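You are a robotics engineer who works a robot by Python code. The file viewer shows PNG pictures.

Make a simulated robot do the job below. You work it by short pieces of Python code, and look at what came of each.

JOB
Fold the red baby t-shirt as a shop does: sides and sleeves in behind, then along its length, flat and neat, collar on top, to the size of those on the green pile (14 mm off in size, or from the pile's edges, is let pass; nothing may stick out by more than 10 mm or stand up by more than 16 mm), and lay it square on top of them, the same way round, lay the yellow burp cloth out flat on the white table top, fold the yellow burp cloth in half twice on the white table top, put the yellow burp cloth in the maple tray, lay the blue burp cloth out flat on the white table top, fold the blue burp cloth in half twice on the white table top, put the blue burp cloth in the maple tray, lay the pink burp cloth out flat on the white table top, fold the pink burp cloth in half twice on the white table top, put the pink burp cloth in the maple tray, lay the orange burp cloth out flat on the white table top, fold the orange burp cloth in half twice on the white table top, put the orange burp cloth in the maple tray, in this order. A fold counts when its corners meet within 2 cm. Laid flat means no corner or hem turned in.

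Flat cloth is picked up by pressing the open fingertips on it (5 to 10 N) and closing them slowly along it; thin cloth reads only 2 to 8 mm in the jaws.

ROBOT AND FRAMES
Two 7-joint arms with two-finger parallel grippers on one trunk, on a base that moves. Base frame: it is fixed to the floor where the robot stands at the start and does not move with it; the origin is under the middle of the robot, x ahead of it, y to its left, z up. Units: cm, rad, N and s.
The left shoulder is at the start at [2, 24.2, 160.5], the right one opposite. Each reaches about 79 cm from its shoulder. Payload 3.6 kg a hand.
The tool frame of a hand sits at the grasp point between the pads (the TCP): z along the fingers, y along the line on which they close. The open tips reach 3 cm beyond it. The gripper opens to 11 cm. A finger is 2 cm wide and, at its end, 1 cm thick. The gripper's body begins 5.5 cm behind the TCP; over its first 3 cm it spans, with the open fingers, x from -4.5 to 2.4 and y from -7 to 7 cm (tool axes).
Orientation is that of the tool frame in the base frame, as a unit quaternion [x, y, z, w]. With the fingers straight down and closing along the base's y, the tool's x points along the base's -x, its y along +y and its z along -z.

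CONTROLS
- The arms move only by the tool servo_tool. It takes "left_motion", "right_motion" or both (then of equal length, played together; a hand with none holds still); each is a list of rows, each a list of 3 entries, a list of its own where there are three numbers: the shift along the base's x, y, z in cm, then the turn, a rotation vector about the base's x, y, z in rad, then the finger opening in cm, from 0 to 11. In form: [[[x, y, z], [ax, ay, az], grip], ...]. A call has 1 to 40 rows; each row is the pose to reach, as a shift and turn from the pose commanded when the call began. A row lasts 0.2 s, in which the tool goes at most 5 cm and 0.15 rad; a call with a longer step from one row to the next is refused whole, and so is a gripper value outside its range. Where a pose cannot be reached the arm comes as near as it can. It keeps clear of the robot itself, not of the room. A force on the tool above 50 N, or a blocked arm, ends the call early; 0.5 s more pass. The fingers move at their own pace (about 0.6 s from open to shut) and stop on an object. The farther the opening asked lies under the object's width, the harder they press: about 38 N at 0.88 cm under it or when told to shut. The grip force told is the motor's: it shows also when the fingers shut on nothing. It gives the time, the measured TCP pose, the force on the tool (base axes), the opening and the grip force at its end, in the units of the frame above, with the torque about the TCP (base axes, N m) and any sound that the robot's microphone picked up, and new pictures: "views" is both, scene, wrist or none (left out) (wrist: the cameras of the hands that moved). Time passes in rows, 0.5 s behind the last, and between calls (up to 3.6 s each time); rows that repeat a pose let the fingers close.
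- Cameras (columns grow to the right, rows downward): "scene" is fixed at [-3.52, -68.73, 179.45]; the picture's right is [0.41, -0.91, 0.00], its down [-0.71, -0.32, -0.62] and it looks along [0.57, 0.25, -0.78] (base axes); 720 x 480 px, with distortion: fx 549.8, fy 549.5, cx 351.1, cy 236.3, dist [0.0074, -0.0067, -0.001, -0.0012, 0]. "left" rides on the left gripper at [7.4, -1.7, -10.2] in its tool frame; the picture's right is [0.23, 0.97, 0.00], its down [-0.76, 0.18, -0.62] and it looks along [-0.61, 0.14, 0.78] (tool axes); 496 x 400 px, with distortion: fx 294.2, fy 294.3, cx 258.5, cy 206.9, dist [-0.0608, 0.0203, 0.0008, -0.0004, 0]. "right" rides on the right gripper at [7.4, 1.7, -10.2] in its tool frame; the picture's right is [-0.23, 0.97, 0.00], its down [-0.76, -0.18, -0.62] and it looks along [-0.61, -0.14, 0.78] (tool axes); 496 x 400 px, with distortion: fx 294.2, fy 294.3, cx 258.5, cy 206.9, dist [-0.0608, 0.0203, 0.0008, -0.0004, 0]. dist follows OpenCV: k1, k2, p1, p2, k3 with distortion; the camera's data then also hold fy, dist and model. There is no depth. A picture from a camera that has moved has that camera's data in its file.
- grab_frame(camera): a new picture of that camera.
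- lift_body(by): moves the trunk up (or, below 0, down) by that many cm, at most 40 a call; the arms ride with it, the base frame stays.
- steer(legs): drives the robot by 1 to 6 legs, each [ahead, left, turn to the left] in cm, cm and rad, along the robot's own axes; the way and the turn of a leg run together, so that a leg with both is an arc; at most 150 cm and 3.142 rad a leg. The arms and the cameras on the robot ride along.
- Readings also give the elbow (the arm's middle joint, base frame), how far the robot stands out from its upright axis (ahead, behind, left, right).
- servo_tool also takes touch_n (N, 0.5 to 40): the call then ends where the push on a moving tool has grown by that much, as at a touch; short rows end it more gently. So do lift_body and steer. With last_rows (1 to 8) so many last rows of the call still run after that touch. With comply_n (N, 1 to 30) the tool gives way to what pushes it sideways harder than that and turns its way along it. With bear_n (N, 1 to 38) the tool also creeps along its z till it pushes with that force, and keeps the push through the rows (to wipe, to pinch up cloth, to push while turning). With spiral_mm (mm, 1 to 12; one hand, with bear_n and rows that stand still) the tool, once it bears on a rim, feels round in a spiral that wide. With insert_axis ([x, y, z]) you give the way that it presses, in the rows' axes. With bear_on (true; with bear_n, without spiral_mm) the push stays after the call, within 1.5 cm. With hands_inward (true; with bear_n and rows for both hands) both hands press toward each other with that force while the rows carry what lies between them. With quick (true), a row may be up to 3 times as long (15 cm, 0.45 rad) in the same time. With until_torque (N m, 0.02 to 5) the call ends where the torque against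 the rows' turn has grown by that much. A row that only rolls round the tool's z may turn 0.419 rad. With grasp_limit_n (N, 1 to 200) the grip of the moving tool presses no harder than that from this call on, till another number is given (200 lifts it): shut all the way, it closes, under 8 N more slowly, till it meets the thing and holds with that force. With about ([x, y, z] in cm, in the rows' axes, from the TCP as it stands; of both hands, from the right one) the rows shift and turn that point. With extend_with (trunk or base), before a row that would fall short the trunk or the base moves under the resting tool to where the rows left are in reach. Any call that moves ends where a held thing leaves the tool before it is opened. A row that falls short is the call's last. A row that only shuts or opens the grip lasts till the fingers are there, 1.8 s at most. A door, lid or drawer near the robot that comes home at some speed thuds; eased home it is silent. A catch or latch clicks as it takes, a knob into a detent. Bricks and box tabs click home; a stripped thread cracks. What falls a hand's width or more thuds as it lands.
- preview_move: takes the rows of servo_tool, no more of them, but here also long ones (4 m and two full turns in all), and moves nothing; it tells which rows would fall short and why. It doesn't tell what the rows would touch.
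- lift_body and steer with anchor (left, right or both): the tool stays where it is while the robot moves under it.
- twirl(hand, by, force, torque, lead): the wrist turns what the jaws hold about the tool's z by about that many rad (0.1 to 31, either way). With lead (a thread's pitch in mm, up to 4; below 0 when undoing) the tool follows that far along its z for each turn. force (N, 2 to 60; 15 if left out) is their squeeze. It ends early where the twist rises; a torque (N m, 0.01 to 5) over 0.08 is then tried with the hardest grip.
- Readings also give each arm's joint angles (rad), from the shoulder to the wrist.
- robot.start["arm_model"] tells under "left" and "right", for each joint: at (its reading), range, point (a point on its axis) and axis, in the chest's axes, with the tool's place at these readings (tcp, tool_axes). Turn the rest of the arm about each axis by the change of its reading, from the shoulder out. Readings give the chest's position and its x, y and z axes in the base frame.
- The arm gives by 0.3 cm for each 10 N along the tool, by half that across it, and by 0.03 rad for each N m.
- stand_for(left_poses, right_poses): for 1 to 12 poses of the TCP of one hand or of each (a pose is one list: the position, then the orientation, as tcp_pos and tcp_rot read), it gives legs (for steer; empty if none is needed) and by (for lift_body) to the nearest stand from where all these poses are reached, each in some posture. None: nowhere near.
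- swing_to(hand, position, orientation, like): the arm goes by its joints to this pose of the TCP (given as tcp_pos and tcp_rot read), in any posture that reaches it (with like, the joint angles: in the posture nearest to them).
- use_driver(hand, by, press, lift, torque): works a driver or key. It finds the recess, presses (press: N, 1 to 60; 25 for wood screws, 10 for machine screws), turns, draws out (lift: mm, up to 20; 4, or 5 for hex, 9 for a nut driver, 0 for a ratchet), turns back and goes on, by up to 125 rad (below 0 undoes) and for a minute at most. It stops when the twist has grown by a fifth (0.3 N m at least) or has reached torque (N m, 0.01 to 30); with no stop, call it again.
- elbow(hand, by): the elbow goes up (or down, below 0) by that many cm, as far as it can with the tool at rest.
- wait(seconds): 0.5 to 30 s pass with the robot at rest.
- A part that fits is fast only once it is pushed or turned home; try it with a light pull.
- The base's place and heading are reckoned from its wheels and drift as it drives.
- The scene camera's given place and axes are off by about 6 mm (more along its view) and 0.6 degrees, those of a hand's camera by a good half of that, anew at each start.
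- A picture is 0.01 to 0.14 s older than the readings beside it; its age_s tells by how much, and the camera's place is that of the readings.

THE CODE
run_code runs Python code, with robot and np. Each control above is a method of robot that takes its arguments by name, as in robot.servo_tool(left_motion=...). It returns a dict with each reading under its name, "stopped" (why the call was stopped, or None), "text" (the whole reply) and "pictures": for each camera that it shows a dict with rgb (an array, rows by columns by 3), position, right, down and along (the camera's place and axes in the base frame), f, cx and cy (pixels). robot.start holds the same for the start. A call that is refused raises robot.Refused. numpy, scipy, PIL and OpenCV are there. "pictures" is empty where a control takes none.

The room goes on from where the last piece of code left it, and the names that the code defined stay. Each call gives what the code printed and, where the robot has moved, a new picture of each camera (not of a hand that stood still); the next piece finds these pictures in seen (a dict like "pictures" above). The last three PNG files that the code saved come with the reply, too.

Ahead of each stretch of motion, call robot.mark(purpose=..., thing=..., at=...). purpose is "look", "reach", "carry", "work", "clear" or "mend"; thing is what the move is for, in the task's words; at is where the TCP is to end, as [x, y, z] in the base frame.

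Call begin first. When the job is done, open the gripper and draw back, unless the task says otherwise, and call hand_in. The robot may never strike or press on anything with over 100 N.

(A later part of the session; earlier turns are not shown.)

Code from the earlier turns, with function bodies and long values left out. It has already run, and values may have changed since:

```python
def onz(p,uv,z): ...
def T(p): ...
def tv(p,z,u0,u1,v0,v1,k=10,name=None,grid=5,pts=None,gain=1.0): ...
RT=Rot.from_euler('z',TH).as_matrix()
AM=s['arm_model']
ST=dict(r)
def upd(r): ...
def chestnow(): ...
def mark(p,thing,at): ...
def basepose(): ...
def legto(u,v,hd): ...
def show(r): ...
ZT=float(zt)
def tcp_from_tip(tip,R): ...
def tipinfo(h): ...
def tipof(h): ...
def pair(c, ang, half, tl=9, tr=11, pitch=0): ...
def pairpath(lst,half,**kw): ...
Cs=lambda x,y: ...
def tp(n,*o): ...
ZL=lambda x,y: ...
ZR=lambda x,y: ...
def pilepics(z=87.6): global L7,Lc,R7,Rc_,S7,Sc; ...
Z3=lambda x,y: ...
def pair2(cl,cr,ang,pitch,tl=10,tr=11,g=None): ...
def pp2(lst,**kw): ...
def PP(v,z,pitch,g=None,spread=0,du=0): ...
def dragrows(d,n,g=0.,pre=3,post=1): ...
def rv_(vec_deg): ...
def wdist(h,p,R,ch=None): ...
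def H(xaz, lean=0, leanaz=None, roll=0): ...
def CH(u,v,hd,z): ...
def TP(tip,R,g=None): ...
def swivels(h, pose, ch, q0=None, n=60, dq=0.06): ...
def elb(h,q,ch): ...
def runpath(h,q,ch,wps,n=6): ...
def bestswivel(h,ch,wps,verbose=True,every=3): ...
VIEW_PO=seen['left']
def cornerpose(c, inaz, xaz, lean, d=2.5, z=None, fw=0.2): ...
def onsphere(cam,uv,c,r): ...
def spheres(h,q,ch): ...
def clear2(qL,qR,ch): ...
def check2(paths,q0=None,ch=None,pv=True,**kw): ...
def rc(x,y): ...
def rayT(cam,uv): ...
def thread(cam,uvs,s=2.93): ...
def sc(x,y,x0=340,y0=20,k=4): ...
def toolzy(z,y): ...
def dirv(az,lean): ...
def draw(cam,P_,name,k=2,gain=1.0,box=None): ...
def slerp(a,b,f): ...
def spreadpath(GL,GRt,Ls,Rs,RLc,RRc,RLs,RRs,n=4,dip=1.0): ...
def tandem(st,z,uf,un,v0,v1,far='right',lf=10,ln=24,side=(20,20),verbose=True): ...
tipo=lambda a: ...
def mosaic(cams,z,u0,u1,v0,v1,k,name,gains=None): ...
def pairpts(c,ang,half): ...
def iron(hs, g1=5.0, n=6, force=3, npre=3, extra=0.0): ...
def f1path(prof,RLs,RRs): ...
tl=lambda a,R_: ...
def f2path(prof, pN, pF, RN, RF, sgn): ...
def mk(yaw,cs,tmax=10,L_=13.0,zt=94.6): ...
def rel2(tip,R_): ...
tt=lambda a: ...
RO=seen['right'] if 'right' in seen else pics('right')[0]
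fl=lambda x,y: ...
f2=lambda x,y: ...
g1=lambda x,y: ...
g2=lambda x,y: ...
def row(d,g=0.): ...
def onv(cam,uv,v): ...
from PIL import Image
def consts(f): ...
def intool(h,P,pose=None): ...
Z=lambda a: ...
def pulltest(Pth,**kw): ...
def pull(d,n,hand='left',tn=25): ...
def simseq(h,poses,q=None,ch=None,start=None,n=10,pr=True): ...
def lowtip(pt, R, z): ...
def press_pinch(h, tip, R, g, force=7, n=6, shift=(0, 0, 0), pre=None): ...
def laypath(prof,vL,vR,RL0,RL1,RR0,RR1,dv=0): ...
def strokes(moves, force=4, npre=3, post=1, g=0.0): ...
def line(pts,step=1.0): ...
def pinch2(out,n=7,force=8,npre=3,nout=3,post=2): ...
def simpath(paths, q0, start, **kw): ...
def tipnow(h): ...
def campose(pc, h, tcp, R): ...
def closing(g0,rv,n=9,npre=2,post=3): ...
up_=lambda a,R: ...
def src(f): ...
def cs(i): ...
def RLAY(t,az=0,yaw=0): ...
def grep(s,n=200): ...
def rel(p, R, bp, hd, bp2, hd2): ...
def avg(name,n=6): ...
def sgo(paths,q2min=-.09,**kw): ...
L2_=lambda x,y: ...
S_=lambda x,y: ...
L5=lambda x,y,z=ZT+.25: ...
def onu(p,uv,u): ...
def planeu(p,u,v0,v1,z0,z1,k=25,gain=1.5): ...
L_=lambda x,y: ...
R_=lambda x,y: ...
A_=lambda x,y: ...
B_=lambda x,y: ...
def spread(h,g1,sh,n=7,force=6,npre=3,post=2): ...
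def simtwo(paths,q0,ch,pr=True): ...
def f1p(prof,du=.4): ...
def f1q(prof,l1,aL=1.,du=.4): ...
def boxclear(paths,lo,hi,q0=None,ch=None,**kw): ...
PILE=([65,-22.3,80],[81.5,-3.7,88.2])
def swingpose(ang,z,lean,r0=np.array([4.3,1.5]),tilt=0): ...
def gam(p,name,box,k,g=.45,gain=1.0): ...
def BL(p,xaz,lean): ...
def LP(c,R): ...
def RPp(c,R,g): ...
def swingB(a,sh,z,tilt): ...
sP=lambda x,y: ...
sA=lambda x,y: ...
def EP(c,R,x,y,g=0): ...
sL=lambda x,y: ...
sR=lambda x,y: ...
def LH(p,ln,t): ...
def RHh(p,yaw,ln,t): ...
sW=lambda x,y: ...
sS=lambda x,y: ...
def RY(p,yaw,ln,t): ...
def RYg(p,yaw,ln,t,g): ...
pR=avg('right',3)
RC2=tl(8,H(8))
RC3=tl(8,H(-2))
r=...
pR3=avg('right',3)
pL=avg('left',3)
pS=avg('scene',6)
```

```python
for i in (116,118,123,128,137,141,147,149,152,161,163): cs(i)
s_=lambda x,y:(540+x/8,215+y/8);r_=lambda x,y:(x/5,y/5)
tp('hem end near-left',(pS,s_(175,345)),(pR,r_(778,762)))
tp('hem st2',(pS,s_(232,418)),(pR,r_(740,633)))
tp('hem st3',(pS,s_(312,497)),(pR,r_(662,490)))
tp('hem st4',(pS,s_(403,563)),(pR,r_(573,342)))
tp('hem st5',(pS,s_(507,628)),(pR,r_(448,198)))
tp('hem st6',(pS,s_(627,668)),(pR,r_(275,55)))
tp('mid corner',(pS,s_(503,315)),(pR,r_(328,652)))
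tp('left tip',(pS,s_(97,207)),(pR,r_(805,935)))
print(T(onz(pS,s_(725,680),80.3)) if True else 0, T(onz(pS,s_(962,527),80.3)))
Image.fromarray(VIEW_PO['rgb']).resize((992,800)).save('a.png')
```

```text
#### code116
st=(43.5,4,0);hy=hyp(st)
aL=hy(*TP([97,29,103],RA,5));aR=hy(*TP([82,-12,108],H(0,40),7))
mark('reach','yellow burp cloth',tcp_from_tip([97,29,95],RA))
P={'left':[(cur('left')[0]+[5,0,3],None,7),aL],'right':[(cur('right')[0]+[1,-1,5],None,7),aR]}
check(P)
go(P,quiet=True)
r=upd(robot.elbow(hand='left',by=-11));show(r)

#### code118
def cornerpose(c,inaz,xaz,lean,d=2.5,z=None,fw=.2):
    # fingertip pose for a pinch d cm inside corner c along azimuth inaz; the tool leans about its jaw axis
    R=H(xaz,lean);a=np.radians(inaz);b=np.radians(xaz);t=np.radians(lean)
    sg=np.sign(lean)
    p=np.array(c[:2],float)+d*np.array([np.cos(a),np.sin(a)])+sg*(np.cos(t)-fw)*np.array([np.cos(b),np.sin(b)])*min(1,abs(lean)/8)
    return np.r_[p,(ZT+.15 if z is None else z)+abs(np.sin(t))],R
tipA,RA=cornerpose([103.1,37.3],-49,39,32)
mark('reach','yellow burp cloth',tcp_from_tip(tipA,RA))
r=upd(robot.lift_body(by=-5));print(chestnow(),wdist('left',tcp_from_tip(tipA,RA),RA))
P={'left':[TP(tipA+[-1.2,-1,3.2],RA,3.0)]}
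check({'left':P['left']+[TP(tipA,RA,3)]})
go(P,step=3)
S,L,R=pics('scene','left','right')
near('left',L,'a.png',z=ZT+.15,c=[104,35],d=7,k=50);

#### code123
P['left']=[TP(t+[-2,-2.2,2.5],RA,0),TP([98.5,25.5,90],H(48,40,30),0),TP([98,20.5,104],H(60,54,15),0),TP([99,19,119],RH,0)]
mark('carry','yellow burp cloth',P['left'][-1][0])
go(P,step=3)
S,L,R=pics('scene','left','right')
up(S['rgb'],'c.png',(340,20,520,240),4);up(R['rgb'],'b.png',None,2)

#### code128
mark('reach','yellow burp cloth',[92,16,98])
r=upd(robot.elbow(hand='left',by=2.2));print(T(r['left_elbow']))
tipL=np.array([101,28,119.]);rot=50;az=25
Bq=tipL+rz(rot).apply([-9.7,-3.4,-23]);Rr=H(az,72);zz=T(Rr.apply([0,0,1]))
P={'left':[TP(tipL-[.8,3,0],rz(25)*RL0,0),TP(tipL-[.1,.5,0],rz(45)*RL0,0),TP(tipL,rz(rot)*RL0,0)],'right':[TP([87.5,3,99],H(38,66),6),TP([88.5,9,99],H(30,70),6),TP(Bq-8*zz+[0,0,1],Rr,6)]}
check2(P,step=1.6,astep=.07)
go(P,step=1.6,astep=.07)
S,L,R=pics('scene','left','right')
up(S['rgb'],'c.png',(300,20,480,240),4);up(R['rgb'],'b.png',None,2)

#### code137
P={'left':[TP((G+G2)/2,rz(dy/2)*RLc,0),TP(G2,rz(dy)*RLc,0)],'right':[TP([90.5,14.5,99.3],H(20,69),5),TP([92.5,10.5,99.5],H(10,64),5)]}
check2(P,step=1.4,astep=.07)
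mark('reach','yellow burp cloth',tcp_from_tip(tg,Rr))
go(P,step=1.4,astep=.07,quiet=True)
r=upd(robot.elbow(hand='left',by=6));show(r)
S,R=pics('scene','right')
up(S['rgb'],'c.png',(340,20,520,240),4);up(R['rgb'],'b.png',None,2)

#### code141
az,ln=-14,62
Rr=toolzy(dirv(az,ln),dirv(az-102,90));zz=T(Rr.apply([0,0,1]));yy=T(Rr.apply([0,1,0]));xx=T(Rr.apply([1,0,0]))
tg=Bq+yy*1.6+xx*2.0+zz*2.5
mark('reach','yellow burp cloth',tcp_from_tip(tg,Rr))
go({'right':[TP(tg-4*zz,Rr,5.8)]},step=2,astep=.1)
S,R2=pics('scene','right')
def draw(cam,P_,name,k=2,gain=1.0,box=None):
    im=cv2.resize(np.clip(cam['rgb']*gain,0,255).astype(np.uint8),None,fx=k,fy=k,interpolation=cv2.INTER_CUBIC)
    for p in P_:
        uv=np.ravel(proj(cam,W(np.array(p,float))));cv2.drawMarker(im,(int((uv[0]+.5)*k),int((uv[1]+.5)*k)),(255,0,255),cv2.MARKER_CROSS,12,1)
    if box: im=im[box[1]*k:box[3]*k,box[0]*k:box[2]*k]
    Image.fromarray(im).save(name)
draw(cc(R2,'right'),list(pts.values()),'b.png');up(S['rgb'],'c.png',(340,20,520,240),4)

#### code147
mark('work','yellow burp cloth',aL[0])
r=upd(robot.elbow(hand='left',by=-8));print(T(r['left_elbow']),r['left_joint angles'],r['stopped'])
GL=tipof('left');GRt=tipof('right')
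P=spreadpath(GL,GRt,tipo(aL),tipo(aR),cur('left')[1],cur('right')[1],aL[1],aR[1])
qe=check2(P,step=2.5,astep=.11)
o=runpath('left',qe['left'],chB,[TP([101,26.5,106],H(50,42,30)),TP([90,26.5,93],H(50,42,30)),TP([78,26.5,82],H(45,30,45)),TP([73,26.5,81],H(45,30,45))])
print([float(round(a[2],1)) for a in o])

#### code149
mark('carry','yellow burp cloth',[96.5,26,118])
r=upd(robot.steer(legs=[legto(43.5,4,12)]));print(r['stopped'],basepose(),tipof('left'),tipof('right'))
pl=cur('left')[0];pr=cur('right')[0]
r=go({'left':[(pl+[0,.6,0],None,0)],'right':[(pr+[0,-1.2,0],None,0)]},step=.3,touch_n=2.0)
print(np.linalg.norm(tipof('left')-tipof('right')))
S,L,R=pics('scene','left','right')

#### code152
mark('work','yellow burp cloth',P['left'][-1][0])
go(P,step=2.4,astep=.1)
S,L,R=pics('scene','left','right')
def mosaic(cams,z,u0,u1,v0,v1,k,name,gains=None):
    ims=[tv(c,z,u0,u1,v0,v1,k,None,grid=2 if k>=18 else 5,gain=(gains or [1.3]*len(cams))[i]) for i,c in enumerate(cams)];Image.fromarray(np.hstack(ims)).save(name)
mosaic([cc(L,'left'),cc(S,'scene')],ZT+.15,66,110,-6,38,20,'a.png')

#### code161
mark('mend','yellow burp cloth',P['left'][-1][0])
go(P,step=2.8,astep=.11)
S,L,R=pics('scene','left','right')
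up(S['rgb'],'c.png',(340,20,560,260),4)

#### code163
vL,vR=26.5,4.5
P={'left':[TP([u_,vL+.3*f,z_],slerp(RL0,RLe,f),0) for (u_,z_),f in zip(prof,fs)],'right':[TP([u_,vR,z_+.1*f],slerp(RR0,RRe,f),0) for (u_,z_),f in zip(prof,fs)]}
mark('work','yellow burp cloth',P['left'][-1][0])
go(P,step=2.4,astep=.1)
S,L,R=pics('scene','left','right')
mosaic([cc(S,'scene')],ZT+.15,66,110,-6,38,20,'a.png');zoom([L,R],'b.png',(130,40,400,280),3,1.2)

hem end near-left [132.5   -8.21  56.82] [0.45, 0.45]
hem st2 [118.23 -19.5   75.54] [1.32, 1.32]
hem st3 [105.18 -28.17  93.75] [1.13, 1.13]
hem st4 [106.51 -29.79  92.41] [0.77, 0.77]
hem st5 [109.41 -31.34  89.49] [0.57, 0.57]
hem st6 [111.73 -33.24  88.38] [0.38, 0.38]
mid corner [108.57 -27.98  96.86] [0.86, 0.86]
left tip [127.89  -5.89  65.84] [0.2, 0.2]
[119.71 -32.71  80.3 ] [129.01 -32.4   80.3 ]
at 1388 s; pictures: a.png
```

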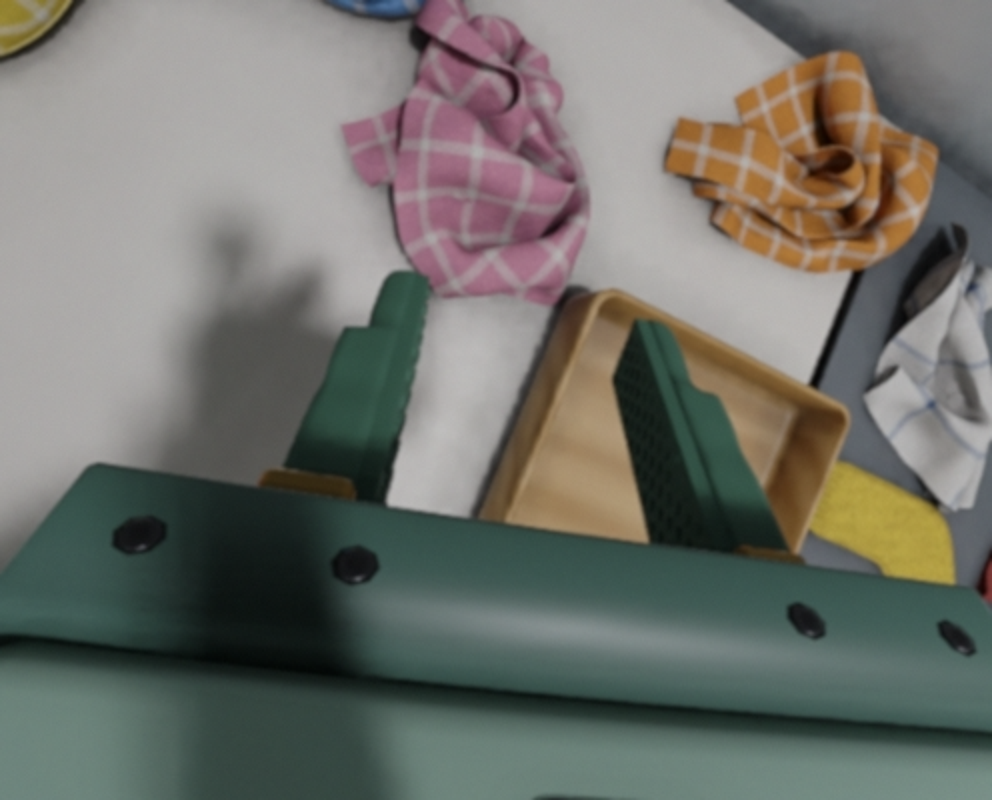

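```python
ims=[tv(c,80.6,108,132,-37,-9,20,None,grid=2,gain=1.25) for c in (pS,pR,VIEW_PO)]
Image.fromarray(np.hstack(ims)).save('a.png')
gam(VIEW_PO,'b.png',(320,15,480,145),7,g=.8)
print(T(VIEW_PO['position']),T(pR['position']),chestnow())
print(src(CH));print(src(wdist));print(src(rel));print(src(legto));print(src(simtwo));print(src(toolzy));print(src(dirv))
```

```text
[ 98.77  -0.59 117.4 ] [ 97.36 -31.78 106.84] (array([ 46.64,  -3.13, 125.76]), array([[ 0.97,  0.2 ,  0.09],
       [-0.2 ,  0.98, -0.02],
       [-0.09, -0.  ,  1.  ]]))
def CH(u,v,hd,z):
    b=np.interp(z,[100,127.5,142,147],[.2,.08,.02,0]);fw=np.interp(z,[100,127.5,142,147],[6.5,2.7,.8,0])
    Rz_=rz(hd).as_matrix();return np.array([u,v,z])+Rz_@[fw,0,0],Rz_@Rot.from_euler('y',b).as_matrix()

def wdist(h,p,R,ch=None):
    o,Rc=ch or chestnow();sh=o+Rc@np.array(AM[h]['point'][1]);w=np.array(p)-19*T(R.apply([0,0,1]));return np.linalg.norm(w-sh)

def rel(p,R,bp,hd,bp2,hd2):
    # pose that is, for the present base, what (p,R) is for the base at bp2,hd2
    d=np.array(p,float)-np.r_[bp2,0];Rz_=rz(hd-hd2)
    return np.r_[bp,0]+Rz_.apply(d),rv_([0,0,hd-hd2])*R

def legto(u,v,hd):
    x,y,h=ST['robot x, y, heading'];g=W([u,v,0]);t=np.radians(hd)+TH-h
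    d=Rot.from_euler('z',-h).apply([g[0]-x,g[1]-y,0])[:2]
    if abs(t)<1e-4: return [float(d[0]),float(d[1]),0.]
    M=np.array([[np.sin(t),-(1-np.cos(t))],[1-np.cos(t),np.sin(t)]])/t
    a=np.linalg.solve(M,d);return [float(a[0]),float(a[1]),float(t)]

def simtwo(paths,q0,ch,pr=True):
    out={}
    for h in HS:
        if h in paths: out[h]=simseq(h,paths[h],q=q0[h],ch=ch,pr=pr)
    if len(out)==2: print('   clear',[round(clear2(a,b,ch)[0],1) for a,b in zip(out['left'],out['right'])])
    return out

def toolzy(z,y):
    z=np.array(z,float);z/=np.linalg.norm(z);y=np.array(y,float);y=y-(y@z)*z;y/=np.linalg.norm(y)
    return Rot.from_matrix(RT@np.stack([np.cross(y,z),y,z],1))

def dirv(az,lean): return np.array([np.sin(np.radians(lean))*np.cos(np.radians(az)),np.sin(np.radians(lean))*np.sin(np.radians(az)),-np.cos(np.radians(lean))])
at 1388 s; pictures: a.png, b.png
```

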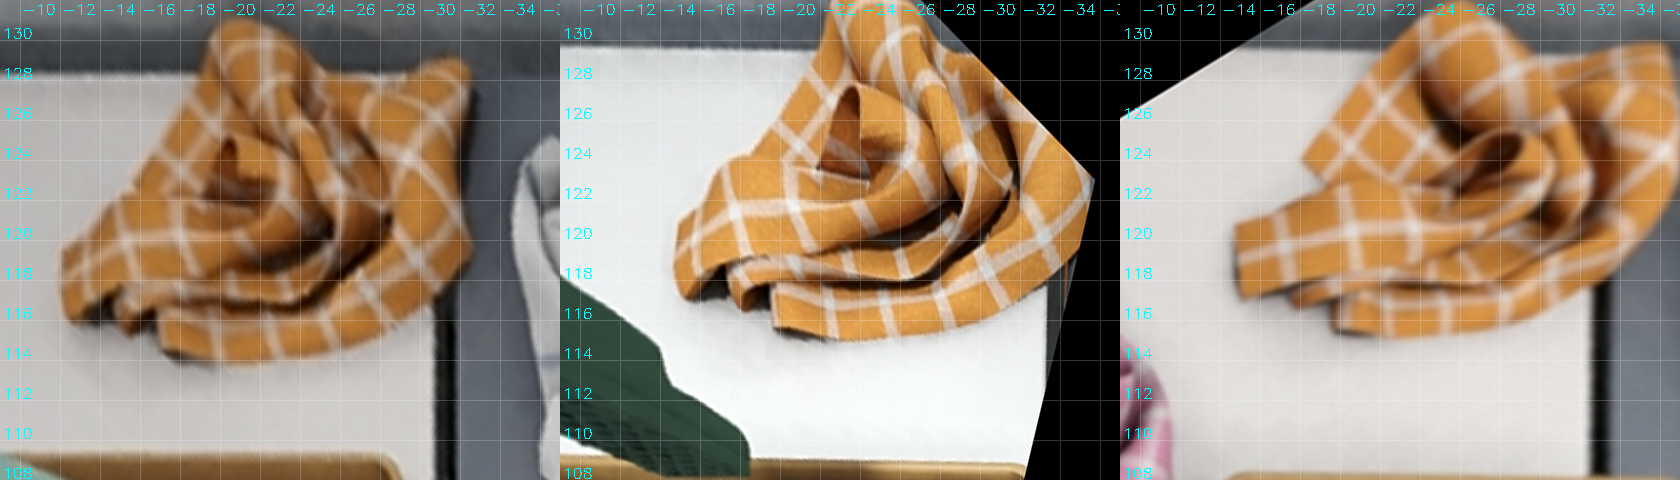

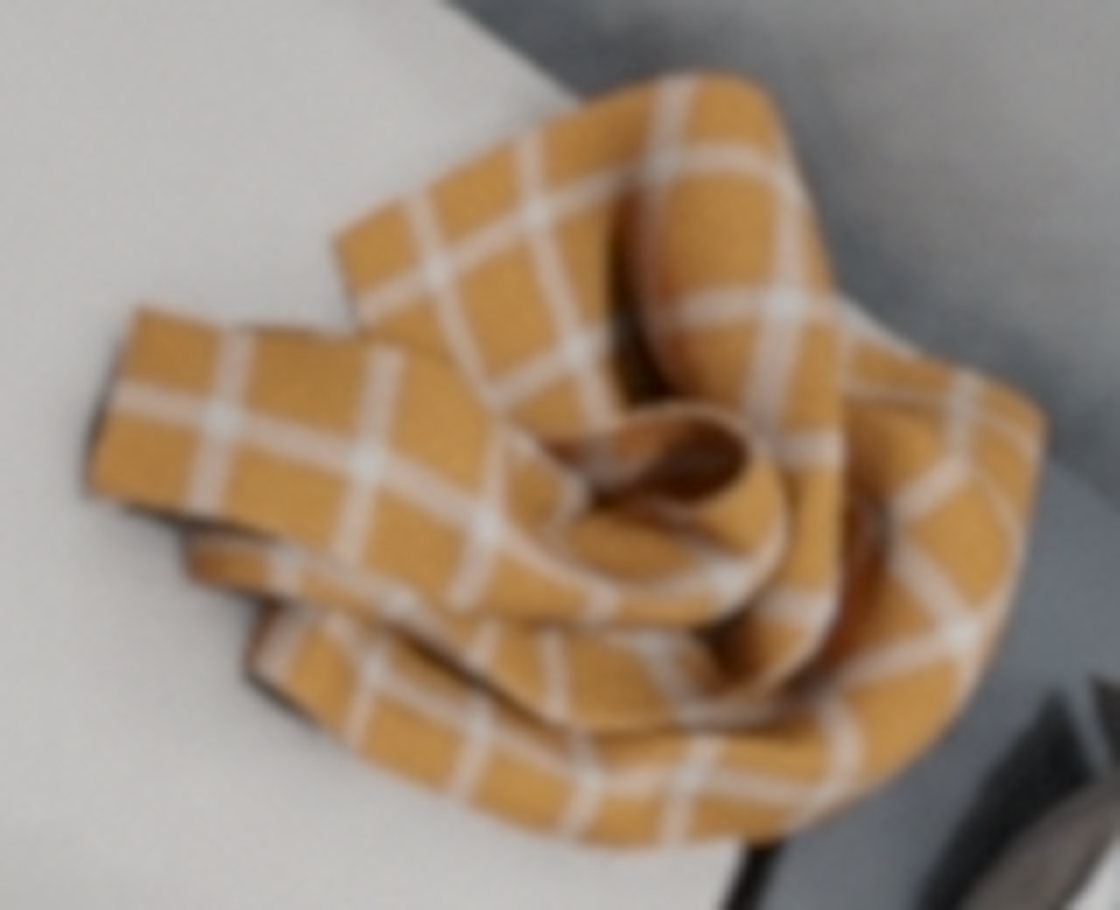

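```python
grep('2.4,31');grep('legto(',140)
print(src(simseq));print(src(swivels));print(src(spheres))
o,Rc=chestnow();print(o+Rc@np.array(AM['right']['point'][1]))
print([l for l in r['text'].split('\n') if 'stands out' in l])
for hd in (30,40,50):
  for cz in (121,126):
    ch=CH(43.5,-2,hd,cz)
    print(hd,cz,[round(wdist('right',*TP([116.5,-21.5,80.3],tl(t,H(-90)))[:2],ch=ch),1) for t in (0,10,20,30)],(ch[0]+ch[1]@np.array(AM['right']['point'][1])).round(1))
```

```text
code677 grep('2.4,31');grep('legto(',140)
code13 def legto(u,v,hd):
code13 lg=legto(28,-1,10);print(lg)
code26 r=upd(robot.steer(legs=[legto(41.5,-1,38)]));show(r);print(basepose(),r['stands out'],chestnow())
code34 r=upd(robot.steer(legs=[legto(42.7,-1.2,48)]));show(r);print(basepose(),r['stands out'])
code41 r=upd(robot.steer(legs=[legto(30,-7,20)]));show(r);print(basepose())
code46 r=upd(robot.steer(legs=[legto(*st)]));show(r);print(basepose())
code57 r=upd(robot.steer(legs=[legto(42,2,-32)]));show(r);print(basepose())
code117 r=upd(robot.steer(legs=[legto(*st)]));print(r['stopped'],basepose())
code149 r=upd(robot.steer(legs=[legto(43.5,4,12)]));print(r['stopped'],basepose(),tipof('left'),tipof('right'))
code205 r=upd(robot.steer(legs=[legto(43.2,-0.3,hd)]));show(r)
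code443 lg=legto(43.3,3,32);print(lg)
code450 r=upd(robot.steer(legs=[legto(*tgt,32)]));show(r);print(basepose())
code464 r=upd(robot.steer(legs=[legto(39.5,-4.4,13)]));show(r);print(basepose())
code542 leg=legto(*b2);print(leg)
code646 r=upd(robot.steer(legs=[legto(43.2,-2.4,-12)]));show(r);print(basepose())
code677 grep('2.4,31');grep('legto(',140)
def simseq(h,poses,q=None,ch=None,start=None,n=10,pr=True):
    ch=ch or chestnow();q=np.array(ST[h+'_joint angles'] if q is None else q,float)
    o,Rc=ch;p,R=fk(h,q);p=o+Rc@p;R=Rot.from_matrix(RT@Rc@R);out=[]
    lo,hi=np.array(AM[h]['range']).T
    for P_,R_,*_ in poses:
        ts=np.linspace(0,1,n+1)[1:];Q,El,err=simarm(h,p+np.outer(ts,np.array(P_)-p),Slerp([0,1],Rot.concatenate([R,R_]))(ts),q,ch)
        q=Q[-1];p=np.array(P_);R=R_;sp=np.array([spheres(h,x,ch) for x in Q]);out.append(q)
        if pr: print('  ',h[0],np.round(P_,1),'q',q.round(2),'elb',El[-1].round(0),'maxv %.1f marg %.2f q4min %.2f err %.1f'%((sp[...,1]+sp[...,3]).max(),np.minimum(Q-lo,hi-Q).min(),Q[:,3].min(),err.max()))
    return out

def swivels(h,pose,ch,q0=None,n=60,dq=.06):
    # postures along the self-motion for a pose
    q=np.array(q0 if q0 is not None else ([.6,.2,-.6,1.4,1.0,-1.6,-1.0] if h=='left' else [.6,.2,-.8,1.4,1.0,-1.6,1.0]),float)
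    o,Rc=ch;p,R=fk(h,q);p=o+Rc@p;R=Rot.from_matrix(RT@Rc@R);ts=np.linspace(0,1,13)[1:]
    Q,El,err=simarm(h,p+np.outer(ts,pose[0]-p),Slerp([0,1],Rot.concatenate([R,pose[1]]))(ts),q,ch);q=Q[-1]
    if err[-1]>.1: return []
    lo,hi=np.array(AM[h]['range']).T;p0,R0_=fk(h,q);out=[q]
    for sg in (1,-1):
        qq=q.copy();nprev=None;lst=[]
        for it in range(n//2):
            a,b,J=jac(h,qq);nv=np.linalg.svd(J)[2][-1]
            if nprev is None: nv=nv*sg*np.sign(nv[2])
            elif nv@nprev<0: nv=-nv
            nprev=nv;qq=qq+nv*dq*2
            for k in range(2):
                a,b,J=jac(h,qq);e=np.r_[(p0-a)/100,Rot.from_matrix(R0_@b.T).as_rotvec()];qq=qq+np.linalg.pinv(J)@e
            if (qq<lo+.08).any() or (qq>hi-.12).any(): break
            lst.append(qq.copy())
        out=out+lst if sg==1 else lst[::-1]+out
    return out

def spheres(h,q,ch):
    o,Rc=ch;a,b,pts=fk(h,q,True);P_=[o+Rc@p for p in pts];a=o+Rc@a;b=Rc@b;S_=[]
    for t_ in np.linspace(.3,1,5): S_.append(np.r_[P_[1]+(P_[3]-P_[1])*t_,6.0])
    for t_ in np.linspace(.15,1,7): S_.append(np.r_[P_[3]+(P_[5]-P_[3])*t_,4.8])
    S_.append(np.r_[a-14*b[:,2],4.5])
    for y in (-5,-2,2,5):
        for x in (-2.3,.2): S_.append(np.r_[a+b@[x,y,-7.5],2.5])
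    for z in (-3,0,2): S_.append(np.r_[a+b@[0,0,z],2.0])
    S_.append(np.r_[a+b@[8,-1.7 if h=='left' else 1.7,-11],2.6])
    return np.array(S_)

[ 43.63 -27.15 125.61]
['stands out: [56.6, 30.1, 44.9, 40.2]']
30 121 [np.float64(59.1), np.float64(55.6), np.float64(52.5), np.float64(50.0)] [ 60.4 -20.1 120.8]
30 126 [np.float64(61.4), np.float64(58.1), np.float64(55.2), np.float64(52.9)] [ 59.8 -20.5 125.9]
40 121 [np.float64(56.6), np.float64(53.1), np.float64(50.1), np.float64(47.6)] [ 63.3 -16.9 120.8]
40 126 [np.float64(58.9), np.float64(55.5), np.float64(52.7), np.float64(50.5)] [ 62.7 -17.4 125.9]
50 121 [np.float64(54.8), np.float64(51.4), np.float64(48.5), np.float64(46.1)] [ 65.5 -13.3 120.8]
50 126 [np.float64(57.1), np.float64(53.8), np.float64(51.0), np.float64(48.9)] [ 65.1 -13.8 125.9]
at 1388 s; pictures: none, as the robot has not moved
```

```python
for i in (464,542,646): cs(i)
for n_ in ('RL0','RR0','RLe','RRe'):
    M=RT.T@globals()[n_].as_matrix();print(n_,'x',M[:,0].round(2),'z',M[:,2].round(2))
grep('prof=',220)
```

```text
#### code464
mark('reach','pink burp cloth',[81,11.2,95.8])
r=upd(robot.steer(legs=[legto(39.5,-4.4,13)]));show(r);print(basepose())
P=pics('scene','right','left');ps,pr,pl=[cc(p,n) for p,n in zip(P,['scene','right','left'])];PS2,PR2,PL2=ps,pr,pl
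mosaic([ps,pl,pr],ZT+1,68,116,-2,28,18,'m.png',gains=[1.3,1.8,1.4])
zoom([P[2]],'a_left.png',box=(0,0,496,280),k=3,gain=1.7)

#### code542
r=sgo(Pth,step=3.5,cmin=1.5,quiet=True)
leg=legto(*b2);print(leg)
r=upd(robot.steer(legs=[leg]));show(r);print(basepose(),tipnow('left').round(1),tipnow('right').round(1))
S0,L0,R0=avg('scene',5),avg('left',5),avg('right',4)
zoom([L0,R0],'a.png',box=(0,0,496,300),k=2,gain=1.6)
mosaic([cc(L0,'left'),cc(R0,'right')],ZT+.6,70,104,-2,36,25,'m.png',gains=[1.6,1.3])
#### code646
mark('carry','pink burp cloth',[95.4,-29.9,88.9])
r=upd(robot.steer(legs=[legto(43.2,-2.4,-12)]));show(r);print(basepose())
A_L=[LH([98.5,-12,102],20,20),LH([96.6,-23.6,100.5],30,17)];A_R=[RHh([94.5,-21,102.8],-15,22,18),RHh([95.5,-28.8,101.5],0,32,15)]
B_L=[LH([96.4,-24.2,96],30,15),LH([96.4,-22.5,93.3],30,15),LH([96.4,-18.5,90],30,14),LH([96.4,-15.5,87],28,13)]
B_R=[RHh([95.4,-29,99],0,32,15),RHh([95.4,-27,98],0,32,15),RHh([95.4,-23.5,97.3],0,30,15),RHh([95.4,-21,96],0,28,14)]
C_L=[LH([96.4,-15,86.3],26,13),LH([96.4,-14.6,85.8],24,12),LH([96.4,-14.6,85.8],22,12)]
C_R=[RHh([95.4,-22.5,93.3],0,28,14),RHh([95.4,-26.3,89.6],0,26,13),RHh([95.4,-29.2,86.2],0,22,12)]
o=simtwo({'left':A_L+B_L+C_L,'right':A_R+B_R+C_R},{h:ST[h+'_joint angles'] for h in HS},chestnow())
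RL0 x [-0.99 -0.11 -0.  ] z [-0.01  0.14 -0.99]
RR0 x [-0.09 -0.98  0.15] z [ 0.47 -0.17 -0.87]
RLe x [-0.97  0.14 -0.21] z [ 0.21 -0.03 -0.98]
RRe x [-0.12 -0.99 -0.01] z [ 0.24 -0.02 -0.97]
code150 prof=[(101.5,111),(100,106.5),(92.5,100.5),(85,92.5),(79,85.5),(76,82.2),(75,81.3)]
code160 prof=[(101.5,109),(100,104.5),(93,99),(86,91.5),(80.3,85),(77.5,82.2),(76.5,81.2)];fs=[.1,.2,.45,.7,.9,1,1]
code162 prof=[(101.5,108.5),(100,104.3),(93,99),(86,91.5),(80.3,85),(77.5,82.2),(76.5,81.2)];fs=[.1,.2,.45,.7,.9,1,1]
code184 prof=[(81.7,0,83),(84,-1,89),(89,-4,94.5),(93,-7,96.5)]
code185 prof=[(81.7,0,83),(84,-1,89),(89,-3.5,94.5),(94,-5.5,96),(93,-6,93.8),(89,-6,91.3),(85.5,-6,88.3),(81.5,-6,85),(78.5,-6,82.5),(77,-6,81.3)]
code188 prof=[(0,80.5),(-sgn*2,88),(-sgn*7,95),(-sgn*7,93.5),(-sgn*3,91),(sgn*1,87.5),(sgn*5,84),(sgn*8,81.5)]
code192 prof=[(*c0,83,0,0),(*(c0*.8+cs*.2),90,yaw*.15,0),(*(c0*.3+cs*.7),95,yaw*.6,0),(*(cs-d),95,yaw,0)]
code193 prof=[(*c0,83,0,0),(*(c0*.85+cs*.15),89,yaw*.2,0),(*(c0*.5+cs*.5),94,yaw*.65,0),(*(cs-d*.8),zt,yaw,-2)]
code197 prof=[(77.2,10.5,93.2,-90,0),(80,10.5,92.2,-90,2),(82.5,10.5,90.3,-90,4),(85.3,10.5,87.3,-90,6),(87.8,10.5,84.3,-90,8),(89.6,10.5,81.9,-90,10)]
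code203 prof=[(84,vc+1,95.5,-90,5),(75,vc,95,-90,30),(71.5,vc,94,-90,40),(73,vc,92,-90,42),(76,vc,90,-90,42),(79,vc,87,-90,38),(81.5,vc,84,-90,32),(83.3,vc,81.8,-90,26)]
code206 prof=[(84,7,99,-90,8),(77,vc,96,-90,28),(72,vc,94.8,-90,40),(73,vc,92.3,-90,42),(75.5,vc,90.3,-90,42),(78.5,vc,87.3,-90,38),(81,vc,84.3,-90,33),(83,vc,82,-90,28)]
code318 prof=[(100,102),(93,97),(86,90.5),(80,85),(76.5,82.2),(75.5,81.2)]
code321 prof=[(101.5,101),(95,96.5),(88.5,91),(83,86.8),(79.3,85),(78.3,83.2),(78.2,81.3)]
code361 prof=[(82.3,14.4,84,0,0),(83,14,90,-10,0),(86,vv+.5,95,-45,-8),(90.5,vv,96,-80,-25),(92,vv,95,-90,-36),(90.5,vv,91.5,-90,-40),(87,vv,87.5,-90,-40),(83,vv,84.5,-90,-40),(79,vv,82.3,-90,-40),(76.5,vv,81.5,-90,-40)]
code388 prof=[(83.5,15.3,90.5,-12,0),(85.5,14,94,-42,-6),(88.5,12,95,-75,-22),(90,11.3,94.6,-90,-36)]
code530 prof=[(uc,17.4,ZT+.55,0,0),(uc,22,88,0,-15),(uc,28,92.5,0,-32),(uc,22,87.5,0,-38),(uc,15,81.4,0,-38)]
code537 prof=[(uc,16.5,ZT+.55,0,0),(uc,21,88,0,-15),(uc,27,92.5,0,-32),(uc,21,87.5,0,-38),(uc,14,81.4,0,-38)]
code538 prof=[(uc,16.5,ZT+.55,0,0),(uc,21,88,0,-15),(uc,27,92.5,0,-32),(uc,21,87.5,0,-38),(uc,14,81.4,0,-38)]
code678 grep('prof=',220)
at 1388 s; pictures: none, as the robot has not moved
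```

```python
bp,hd=basepose();b2=(43.4,-2.0,34.)
RG=tl(14,H(-105))
LW=TP([76,14,97],H(90,25,-20),3.2)
RW=TP([98,-4,102],tl(20,H(-70)),3.2)
def relp(P_): 
    p,R=rel(P_[0],P_[1],bp[:2],hd,np.array(b2[:2]),b2[2]);return (p,R,P_[2])
Pth={'left':[relp(LW)],'right':[relp(RW)]}
print([x[0][0].round(1) for x in Pth.values()])
q=check2(Pth,pv=False)
for h_ in np.linspace(hd,b2[2],5):
    c=CH(43.3,-2,h_,125.8);sp=spheres('left',q['left'],c);sr=spheres('right',q['right'],c);print(round(h_),'left maxv %.1f'%(sp[:,1]+sp[:,3]).max(),'minz',(sp[:,2]-sp[:,3]).min().round(1),(sr[:,2]-sr[:,3]).min().round(1))
c=CH(*b2,125.8)
o=simtwo({'right':[TP([112,-19,92],RG),TP([116,-20.8,80.5],RG),TP([114,-15,92],RG),TP([108,2,108],tl(25,H(-60))),TP([104,8,120],tl(30,H(-30)))]},q,c)
```

```text
[array([ 76.8, -13.2,  99.7]), array([ 79. , -42. , 104.8])]
  left q_end [ 0.79  0.19 -1.08  2.14  1.42 -2.22  0.04] elb [ 74.7  19.2 102.6] | arm max v 36.9, elbow min z 99.7, q2min 0.19 q4min 2.14 q6 -2.22..-1.93 err 0.0
  right q_end [ 1.73  1.14 -1.75  2.2   1.73 -1.8   0.33] elb [ 53.4 -56.9 126.1] | arm max v -12.1, elbow min z 118.8, q2min 0.43 q4min 1.66 q6 -1.80..-1.59 err 0.0
  clearance 10.9 (13, 13) row 1
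-12 left maxv 26.4 minz 96.1 101.2
0 left maxv 31.4 minz 96.1 101.2
11 left maxv 36.1 minz 96.1 101.2
23 left maxv 39.4 minz 96.1 101.2
34 left maxv 41.4 minz 96.1 101.2
   r [111.3 -19.   94.9] q [ 1.49  1.29 -1.76  1.53  1.68 -1.26 -0.03] elb [ 87. -37. 123.] maxv 0.4 marg 0.36 q4min 1.53 err 0.0
   r [115.3 -20.8  83.4] q [ 1.23  1.04 -1.77  1.02  1.74 -0.91 -0.39] elb [ 89. -31. 118.] maxv -13.2 marg 0.78 q4min 1.02 err 0.0
   r [113.3 -15.   94.9] q [ 1.51  1.16 -1.77  1.41  1.71 -1.27 -0.01] elb [ 89. -34. 123.] maxv -9.0 marg 0.78 q4min 1.08 err 0.0
   r [106.7   2.  110.7] q [ 1.83  0.9  -1.73  1.73  1.79 -1.76 -0.1 ] elb [ 91. -26. 129.] maxv 9.0 marg 0.78 q4min 1.47 err 0.0
   r [102.5   8.  122.6] q [ 2.05  0.7  -1.69  1.69  2.05 -2.05 -0.39] elb [ 91. -21. 135.] maxv 16.0 marg 0.77 q4min 1.69 err 0.0
at 1388 s; pictures: none, as the robot has not moved
```

```python
b2=(43.4,-2.0,27.)
LW=TP([77,16,97],H(95,25,-20),3.2)
RW=TP([97,-2,100],tl(16,H(-55)),3.2)
Pth={'left':[relp(LW)],'right':[relp(RW)]}
print([x[0][0].round(1) for x in Pth.values()])
q=check2(Pth,pv=False)
mv=[]
for h_ in np.linspace(hd,b2[2],5):
    c=CH(43.3,-2,h_,125.8);sp=spheres('left',q['left'],c);mv.append((sp[:,1]+sp[:,3]).max())
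print(np.round(mv,1),boxclear(Pth,*PILE))
c=CH(*b2,125.8)
o=simtwo({'right':[TP([112,-19,92],RG),TP([116,-20.8,80.5],RG)]},q,c)
```

```text
[array([79.9, -8.1, 99.7]), array([ 84.2, -35.2, 102.9])]
  left q_end [ 0.74  0.33 -0.97  2.22  1.45 -2.23  0.14] elb [ 74.3  23.8 102.4] | arm max v 36.9, elbow min z 99.7, q2min 0.33 q4min 2.17 q6 -2.23..-1.94 err 0.0
  right q_end [ 1.7   0.87 -1.76  2.01  1.77 -1.72  0.01] elb [ 61.  -53.2 125.8] | arm max v -12.0, elbow min z 118.8, q2min 0.42 q4min 1.66 q6 -1.72..-1.60 err 0.0
  clearance 10.8 (13, 13) row 2
[30.2 35.  38.9 41.8 43.6] {'left': (7.0, 8, 23), 'right': (6.8, 0, 23)}
   r [111.3 -19.   94.9] q [ 1.48  1.08 -1.71  1.41  1.7  -1.3  -0.06] elb [ 86. -37. 122.] maxv 3.1 marg 0.53 q4min 1.41 err 0.0
   r [115.3 -20.8  83.4] q [ 1.23  0.82 -1.67  0.84  1.74 -1.   -0.46] elb [ 87. -30. 116.] maxv -13.2 marg 0.81 q4min 0.84 err 0.0
at 1388 s; pictures: none, as the robot has not moved
```

```python
for lw in (TP([78,9,97],H(95,25,-20),3.2),TP([80,12,98],H(100,35,5),3.2),TP([79,10,98],H(110,35,10),3.2)):
    RW=TP([97,-6,100],tl(16,H(-55)),3.2)
    Pth={'left':[relp(lw)],'right':[relp(RW)]}
    q=check2(Pth,pv=False)
    mv=[]
    for h_ in np.linspace(hd,b2[2],5):
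        c=CH(43.3,-2,h_,125.8);sp=spheres('left',q['left'],c);mv.append((sp[:,1]+sp[:,3]).max())
    print(np.round(mv,1),boxclear(Pth,*PILE))
```

```text
left q_end [ 0.8   0.15 -1.13  2.13  1.39 -2.27  0.31] elb [ 74.8  17.8 102.7] | arm max v 36.8, elbow min z 99.7, q2min 0.15 q4min 2.13 q6 -2.27..-1.94 err 0.0
  right q_end [ 1.68  1.   -1.75  2.09  1.74 -1.72 -0.05] elb [ 57.4 -55.3 125.5] | arm max v -12.1, elbow min z 118.8, q2min 0.42 q4min 1.66 q6 -1.72..-1.60 err 0.0
  clearance 10.4 (13, 13) row 2
[26.  29.2 33.4 36.8 39.3] {'left': (6.6, 7, 23), 'right': (6.6, 2, 23)}
  left q_end [ 0.86  0.18 -1.25  2.17  1.16 -2.31  0.43] elb [ 75.9  18.4 103.8] | arm max v 36.8, elbow min z 99.7, q2min 0.18 q4min 2.17 q6 -2.32..-1.94 err 0.0
  right q_end [ 1.68  1.   -1.75  2.09  1.74 -1.72 -0.05] elb [ 57.4 -55.3 125.5] | arm max v -12.1, elbow min z 118.8, q2min 0.42 q4min 1.66 q6 -1.72..-1.60 err 0.0
  clearance 10.2 (13, 13) row 3
[26.1 30.  34.4 37.9 40.5] {'left': (7.2, 6, 23), 'right': (6.6, 2, 23)}
  left q_end [ 0.86  0.1  -1.31  2.15  1.23 -2.49  0.77] elb [ 75.3  15.8 103.6] | arm max v 36.8, elbow min z 99.7, q2min 0.10 q4min 2.15 q6 -2.49..-1.94 err 0.0
  right q_end [ 1.68  1.   -1.75  2.09  1.74 -1.72 -0.05] elb [ 57.4 -55.3 125.5] | arm max v -12.1, elbow min z 118.8, q2min 0.43 q4min 1.66 q6 -1.72..-1.60 err 0.0
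  clearance 9.9 (13, 13) row 3
[25.4 27.8 31.8 35.4 38.1] {'left': (7.0, 6, 23), 'right': (6.6, 2, 23)}
at 1388 s; pictures: none, as the robot has not moved
```

```python
LW=TP([78,9,97],H(95,25,-20),3.2);RW=TP([97,-6,100],tl(16,H(-55)),3.2)
Pth={'left':[relp(LW)],'right':[relp(RW)]}
mark('reach','orange burp cloth',[112,-19,94])
r=sgo(Pth,step=4,astep=.15,quiet=True)
sp=spheres('left',np.array(ST['left_joint angles']),CH(43.4,-2,27,125.8));mv=(sp[:,1]+sp[:,3]).max();print(mv)
if mv<41:
    r=upd(robot.steer(legs=[legto(*b2)]));show(r);print(basepose())
```

```text
39.11954495417628
t=1394.0 stopped: None
  > stops so far: 4, the hardest at 51 N
  left [76.9   9.09 99.86] z [ 0.4  -0.14 -0.91] F [ 0.19 -1.1  -0.2 ] op 3.22 0.0 elb [ 55.59  32.98 102.89] q [ 0.81  0.14 -1.13  2.12  1.41 -2.28  0.32]
  right [ 96.02  -5.92 102.93] z [ 0.27  0.   -0.96] F [-0.56  0.08 -0.5 ] op 3.17 0.0 elb [ 88.16 -34.28 125.72] q [ 1.7   1.   -1.76  2.09  1.75 -1.72 -0.04]
(array([43.38, -2.55]), np.float64(27.626449954985326))
at 1394 s; pictures: scene, right, left
```

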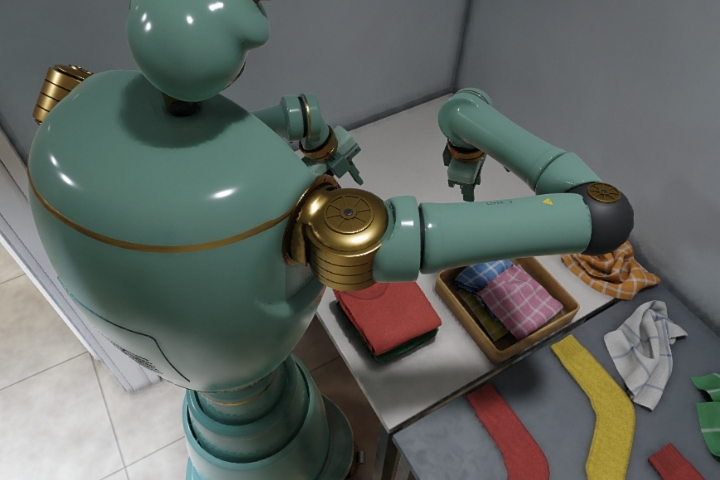

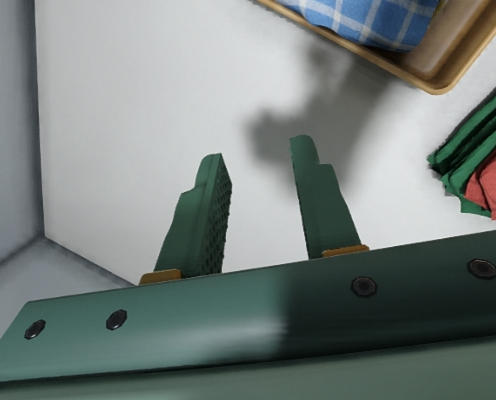

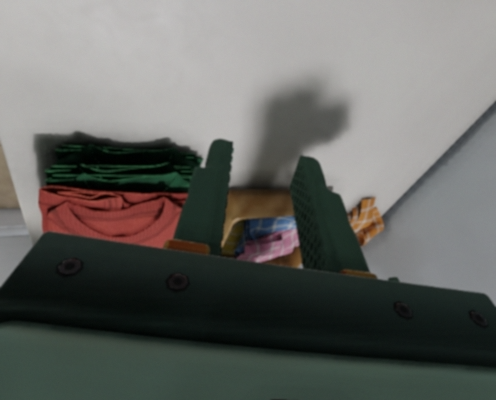

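```python
r=sgo({'right':[TP([106,-11,96],tl(15,H(-80)),3.2),TP([112.5,-15,91],tl(14,H(-98)),3.2)]},step=4,astep=.15,quiet=True)
O1=avg('right',3)
r=sgo({'right':[TP([115,-20.3,85.5],RG,3.2)]},step=2.5)
O2=avg('right',4)
gam(O1,'a.png',(60,0,400,260),3.2,g=.8);gam(O2,'b.png',(100,0,400,260),3.6,g=.8)
```

```text
t=1398.5 stopped: None
  > stops so far: 4, the hardest at 51 N
  left [76.89  9.08 99.86] z [ 0.4  -0.14 -0.91] F [-1.08 -0.55  0.7 ] op 3.22 0.0 elb [ 55.59  32.98 102.89] q [ 0.81  0.14 -1.13  2.12  1.4  -2.28  0.32]
  right [114.17 -20.46  88.4 ] z [ 0.24 -0.   -0.97] F [-0.4  0.2 -0.2] op 3.17 0.1 elb [ 87.42 -34.47 119.24] q [ 1.34  0.98 -1.7   1.16  1.68 -1.12 -0.23]
at 1398 s; pictures: scene, right, a.png, b.png
```

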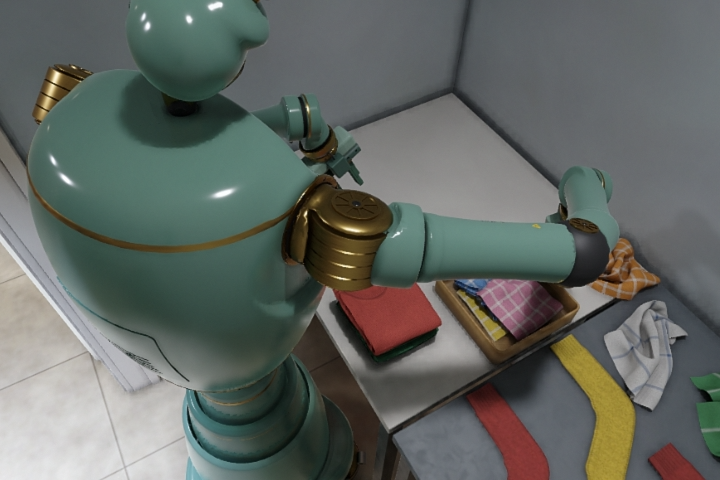

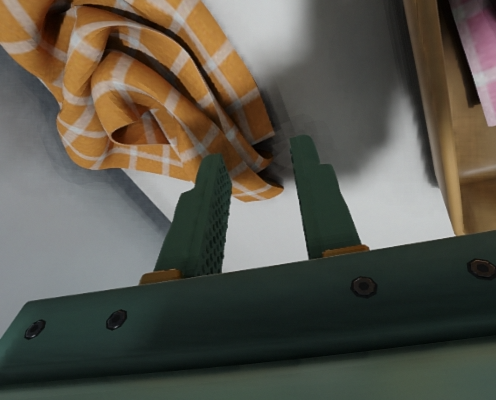

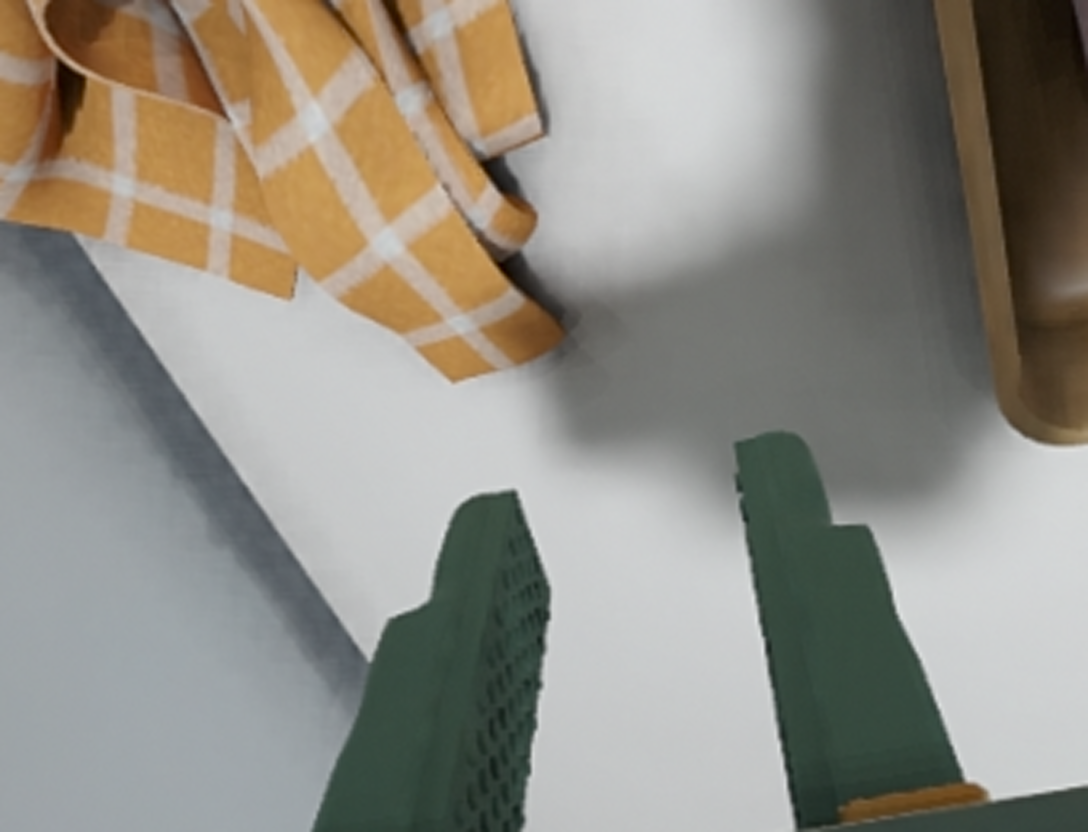

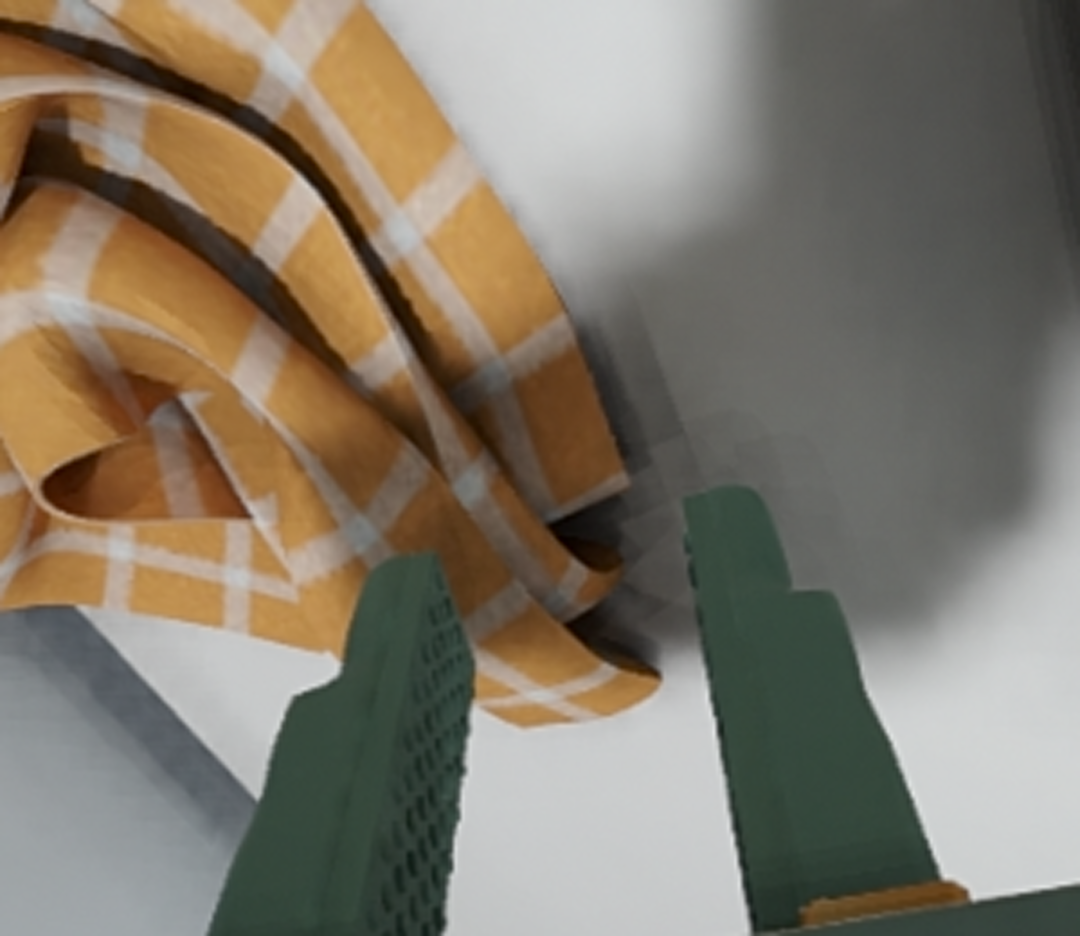

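```python
a_=lambda x,y:(O1,(60+x/3.2,y/3.2));b_=lambda x,y:(O2,(100+x/3.6,y/3.6))
tp('fold near',a_(545,132),b_(628,483));tp('fold far',a_(485,158),b_(550,522));tp('cross2',a_(437,25),b_(495,378))
tp('pleat2 cross',a_(410,100),b_(470,487));tp('C1',a_(452,382),b_(524,728));tp('C1 cross',a_(460,323),b_(538,697));tp('pleat2 end',a_(536,222),b_(622,570))
tv(O2,81.2,110,126,-28,-12,45,'a.png',grid=1,gain=1.3)
```

```text
fold near [115.47 -19.24  80.37] [0.01, 0.01]
fold far [116.94 -19.28  80.87] [0.05, 0.05]
cross2 [116.82 -22.    80.33] [0.07, 0.07]
pleat2 cross [117.34 -21.    82.11] [0.02, 0.02]
C1 [120.87 -14.24  80.17] [0.06, 0.06]
C1 cross [118.84 -16.17  81.85] [0.03, 0.03]
pleat2 end [116.58 -17.46  80.21] [0.05, 0.05]
at 1398 s; pictures: a.png
```

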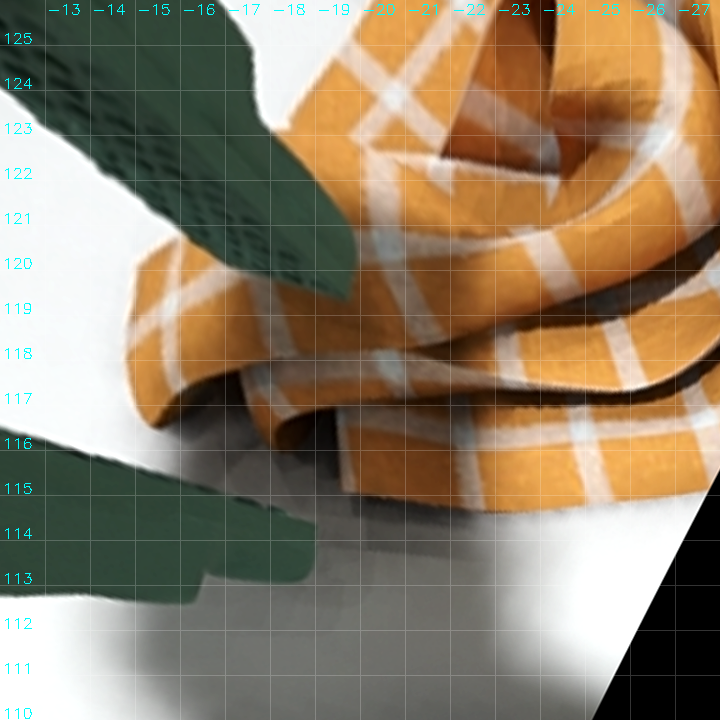

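```python
RG=H(0,32)
tG=np.array([120.1,-15.7,ZT+.15+.53])
Pth={'right':[TP([116.5,-17.5,86.5],tl(18,H(-55)),3.6),TP(tG+[-1.6,0,3.2],RG,3.6)]}
check2({'right':Pth['right']+[TP(tG,RG,3.6)]})
mark('reach','orange burp cloth',tcp_from_tip(tG,RG))
r=sgo(Pth,step=3,astep=.15)
O3=avg('right',4)
gam(O3,'b.png',(100,0,400,260),3.6,g=.8)
tv(O3,80.6,112,128,-24,-8,45,'a.png',grid=1,gain=1.3)
```

```text
18 rows: every row is in reach
  right q_end [ 1.25  0.78 -1.8   0.97  1.18 -0.73 -1.81] elb [ 88.2 -28.8 115.3] | arm max v -7.8, elbow min z 115.3, q2min 0.78 q4min 0.97 q6 -1.13..-0.73 err 0.0
  clearance 25.0 (11, 0) row 17
t=1401.9 stopped: None
  > stops so far: 4, the hardest at 51 N
  left [76.9   9.1  99.86] z [ 0.4  -0.14 -0.91] F [ 0.61  1.2  -0.7 ] op 3.22 0.0 elb [ 55.56  33.07 103.17] q [ 0.81  0.14 -1.13  2.11  1.4  -2.28  0.31]
  right [116.85 -15.55  86.5 ] z [ 0.53  0.   -0.85] F [-0.5 -0.5 -0.3] op 3.55 0.0 elb [ 87.82 -32.12 117.08] q [ 1.3   0.89 -1.77  1.19  1.13 -0.86 -1.7 ]
at 1402 s; pictures: scene, right, b.png, a.png
```

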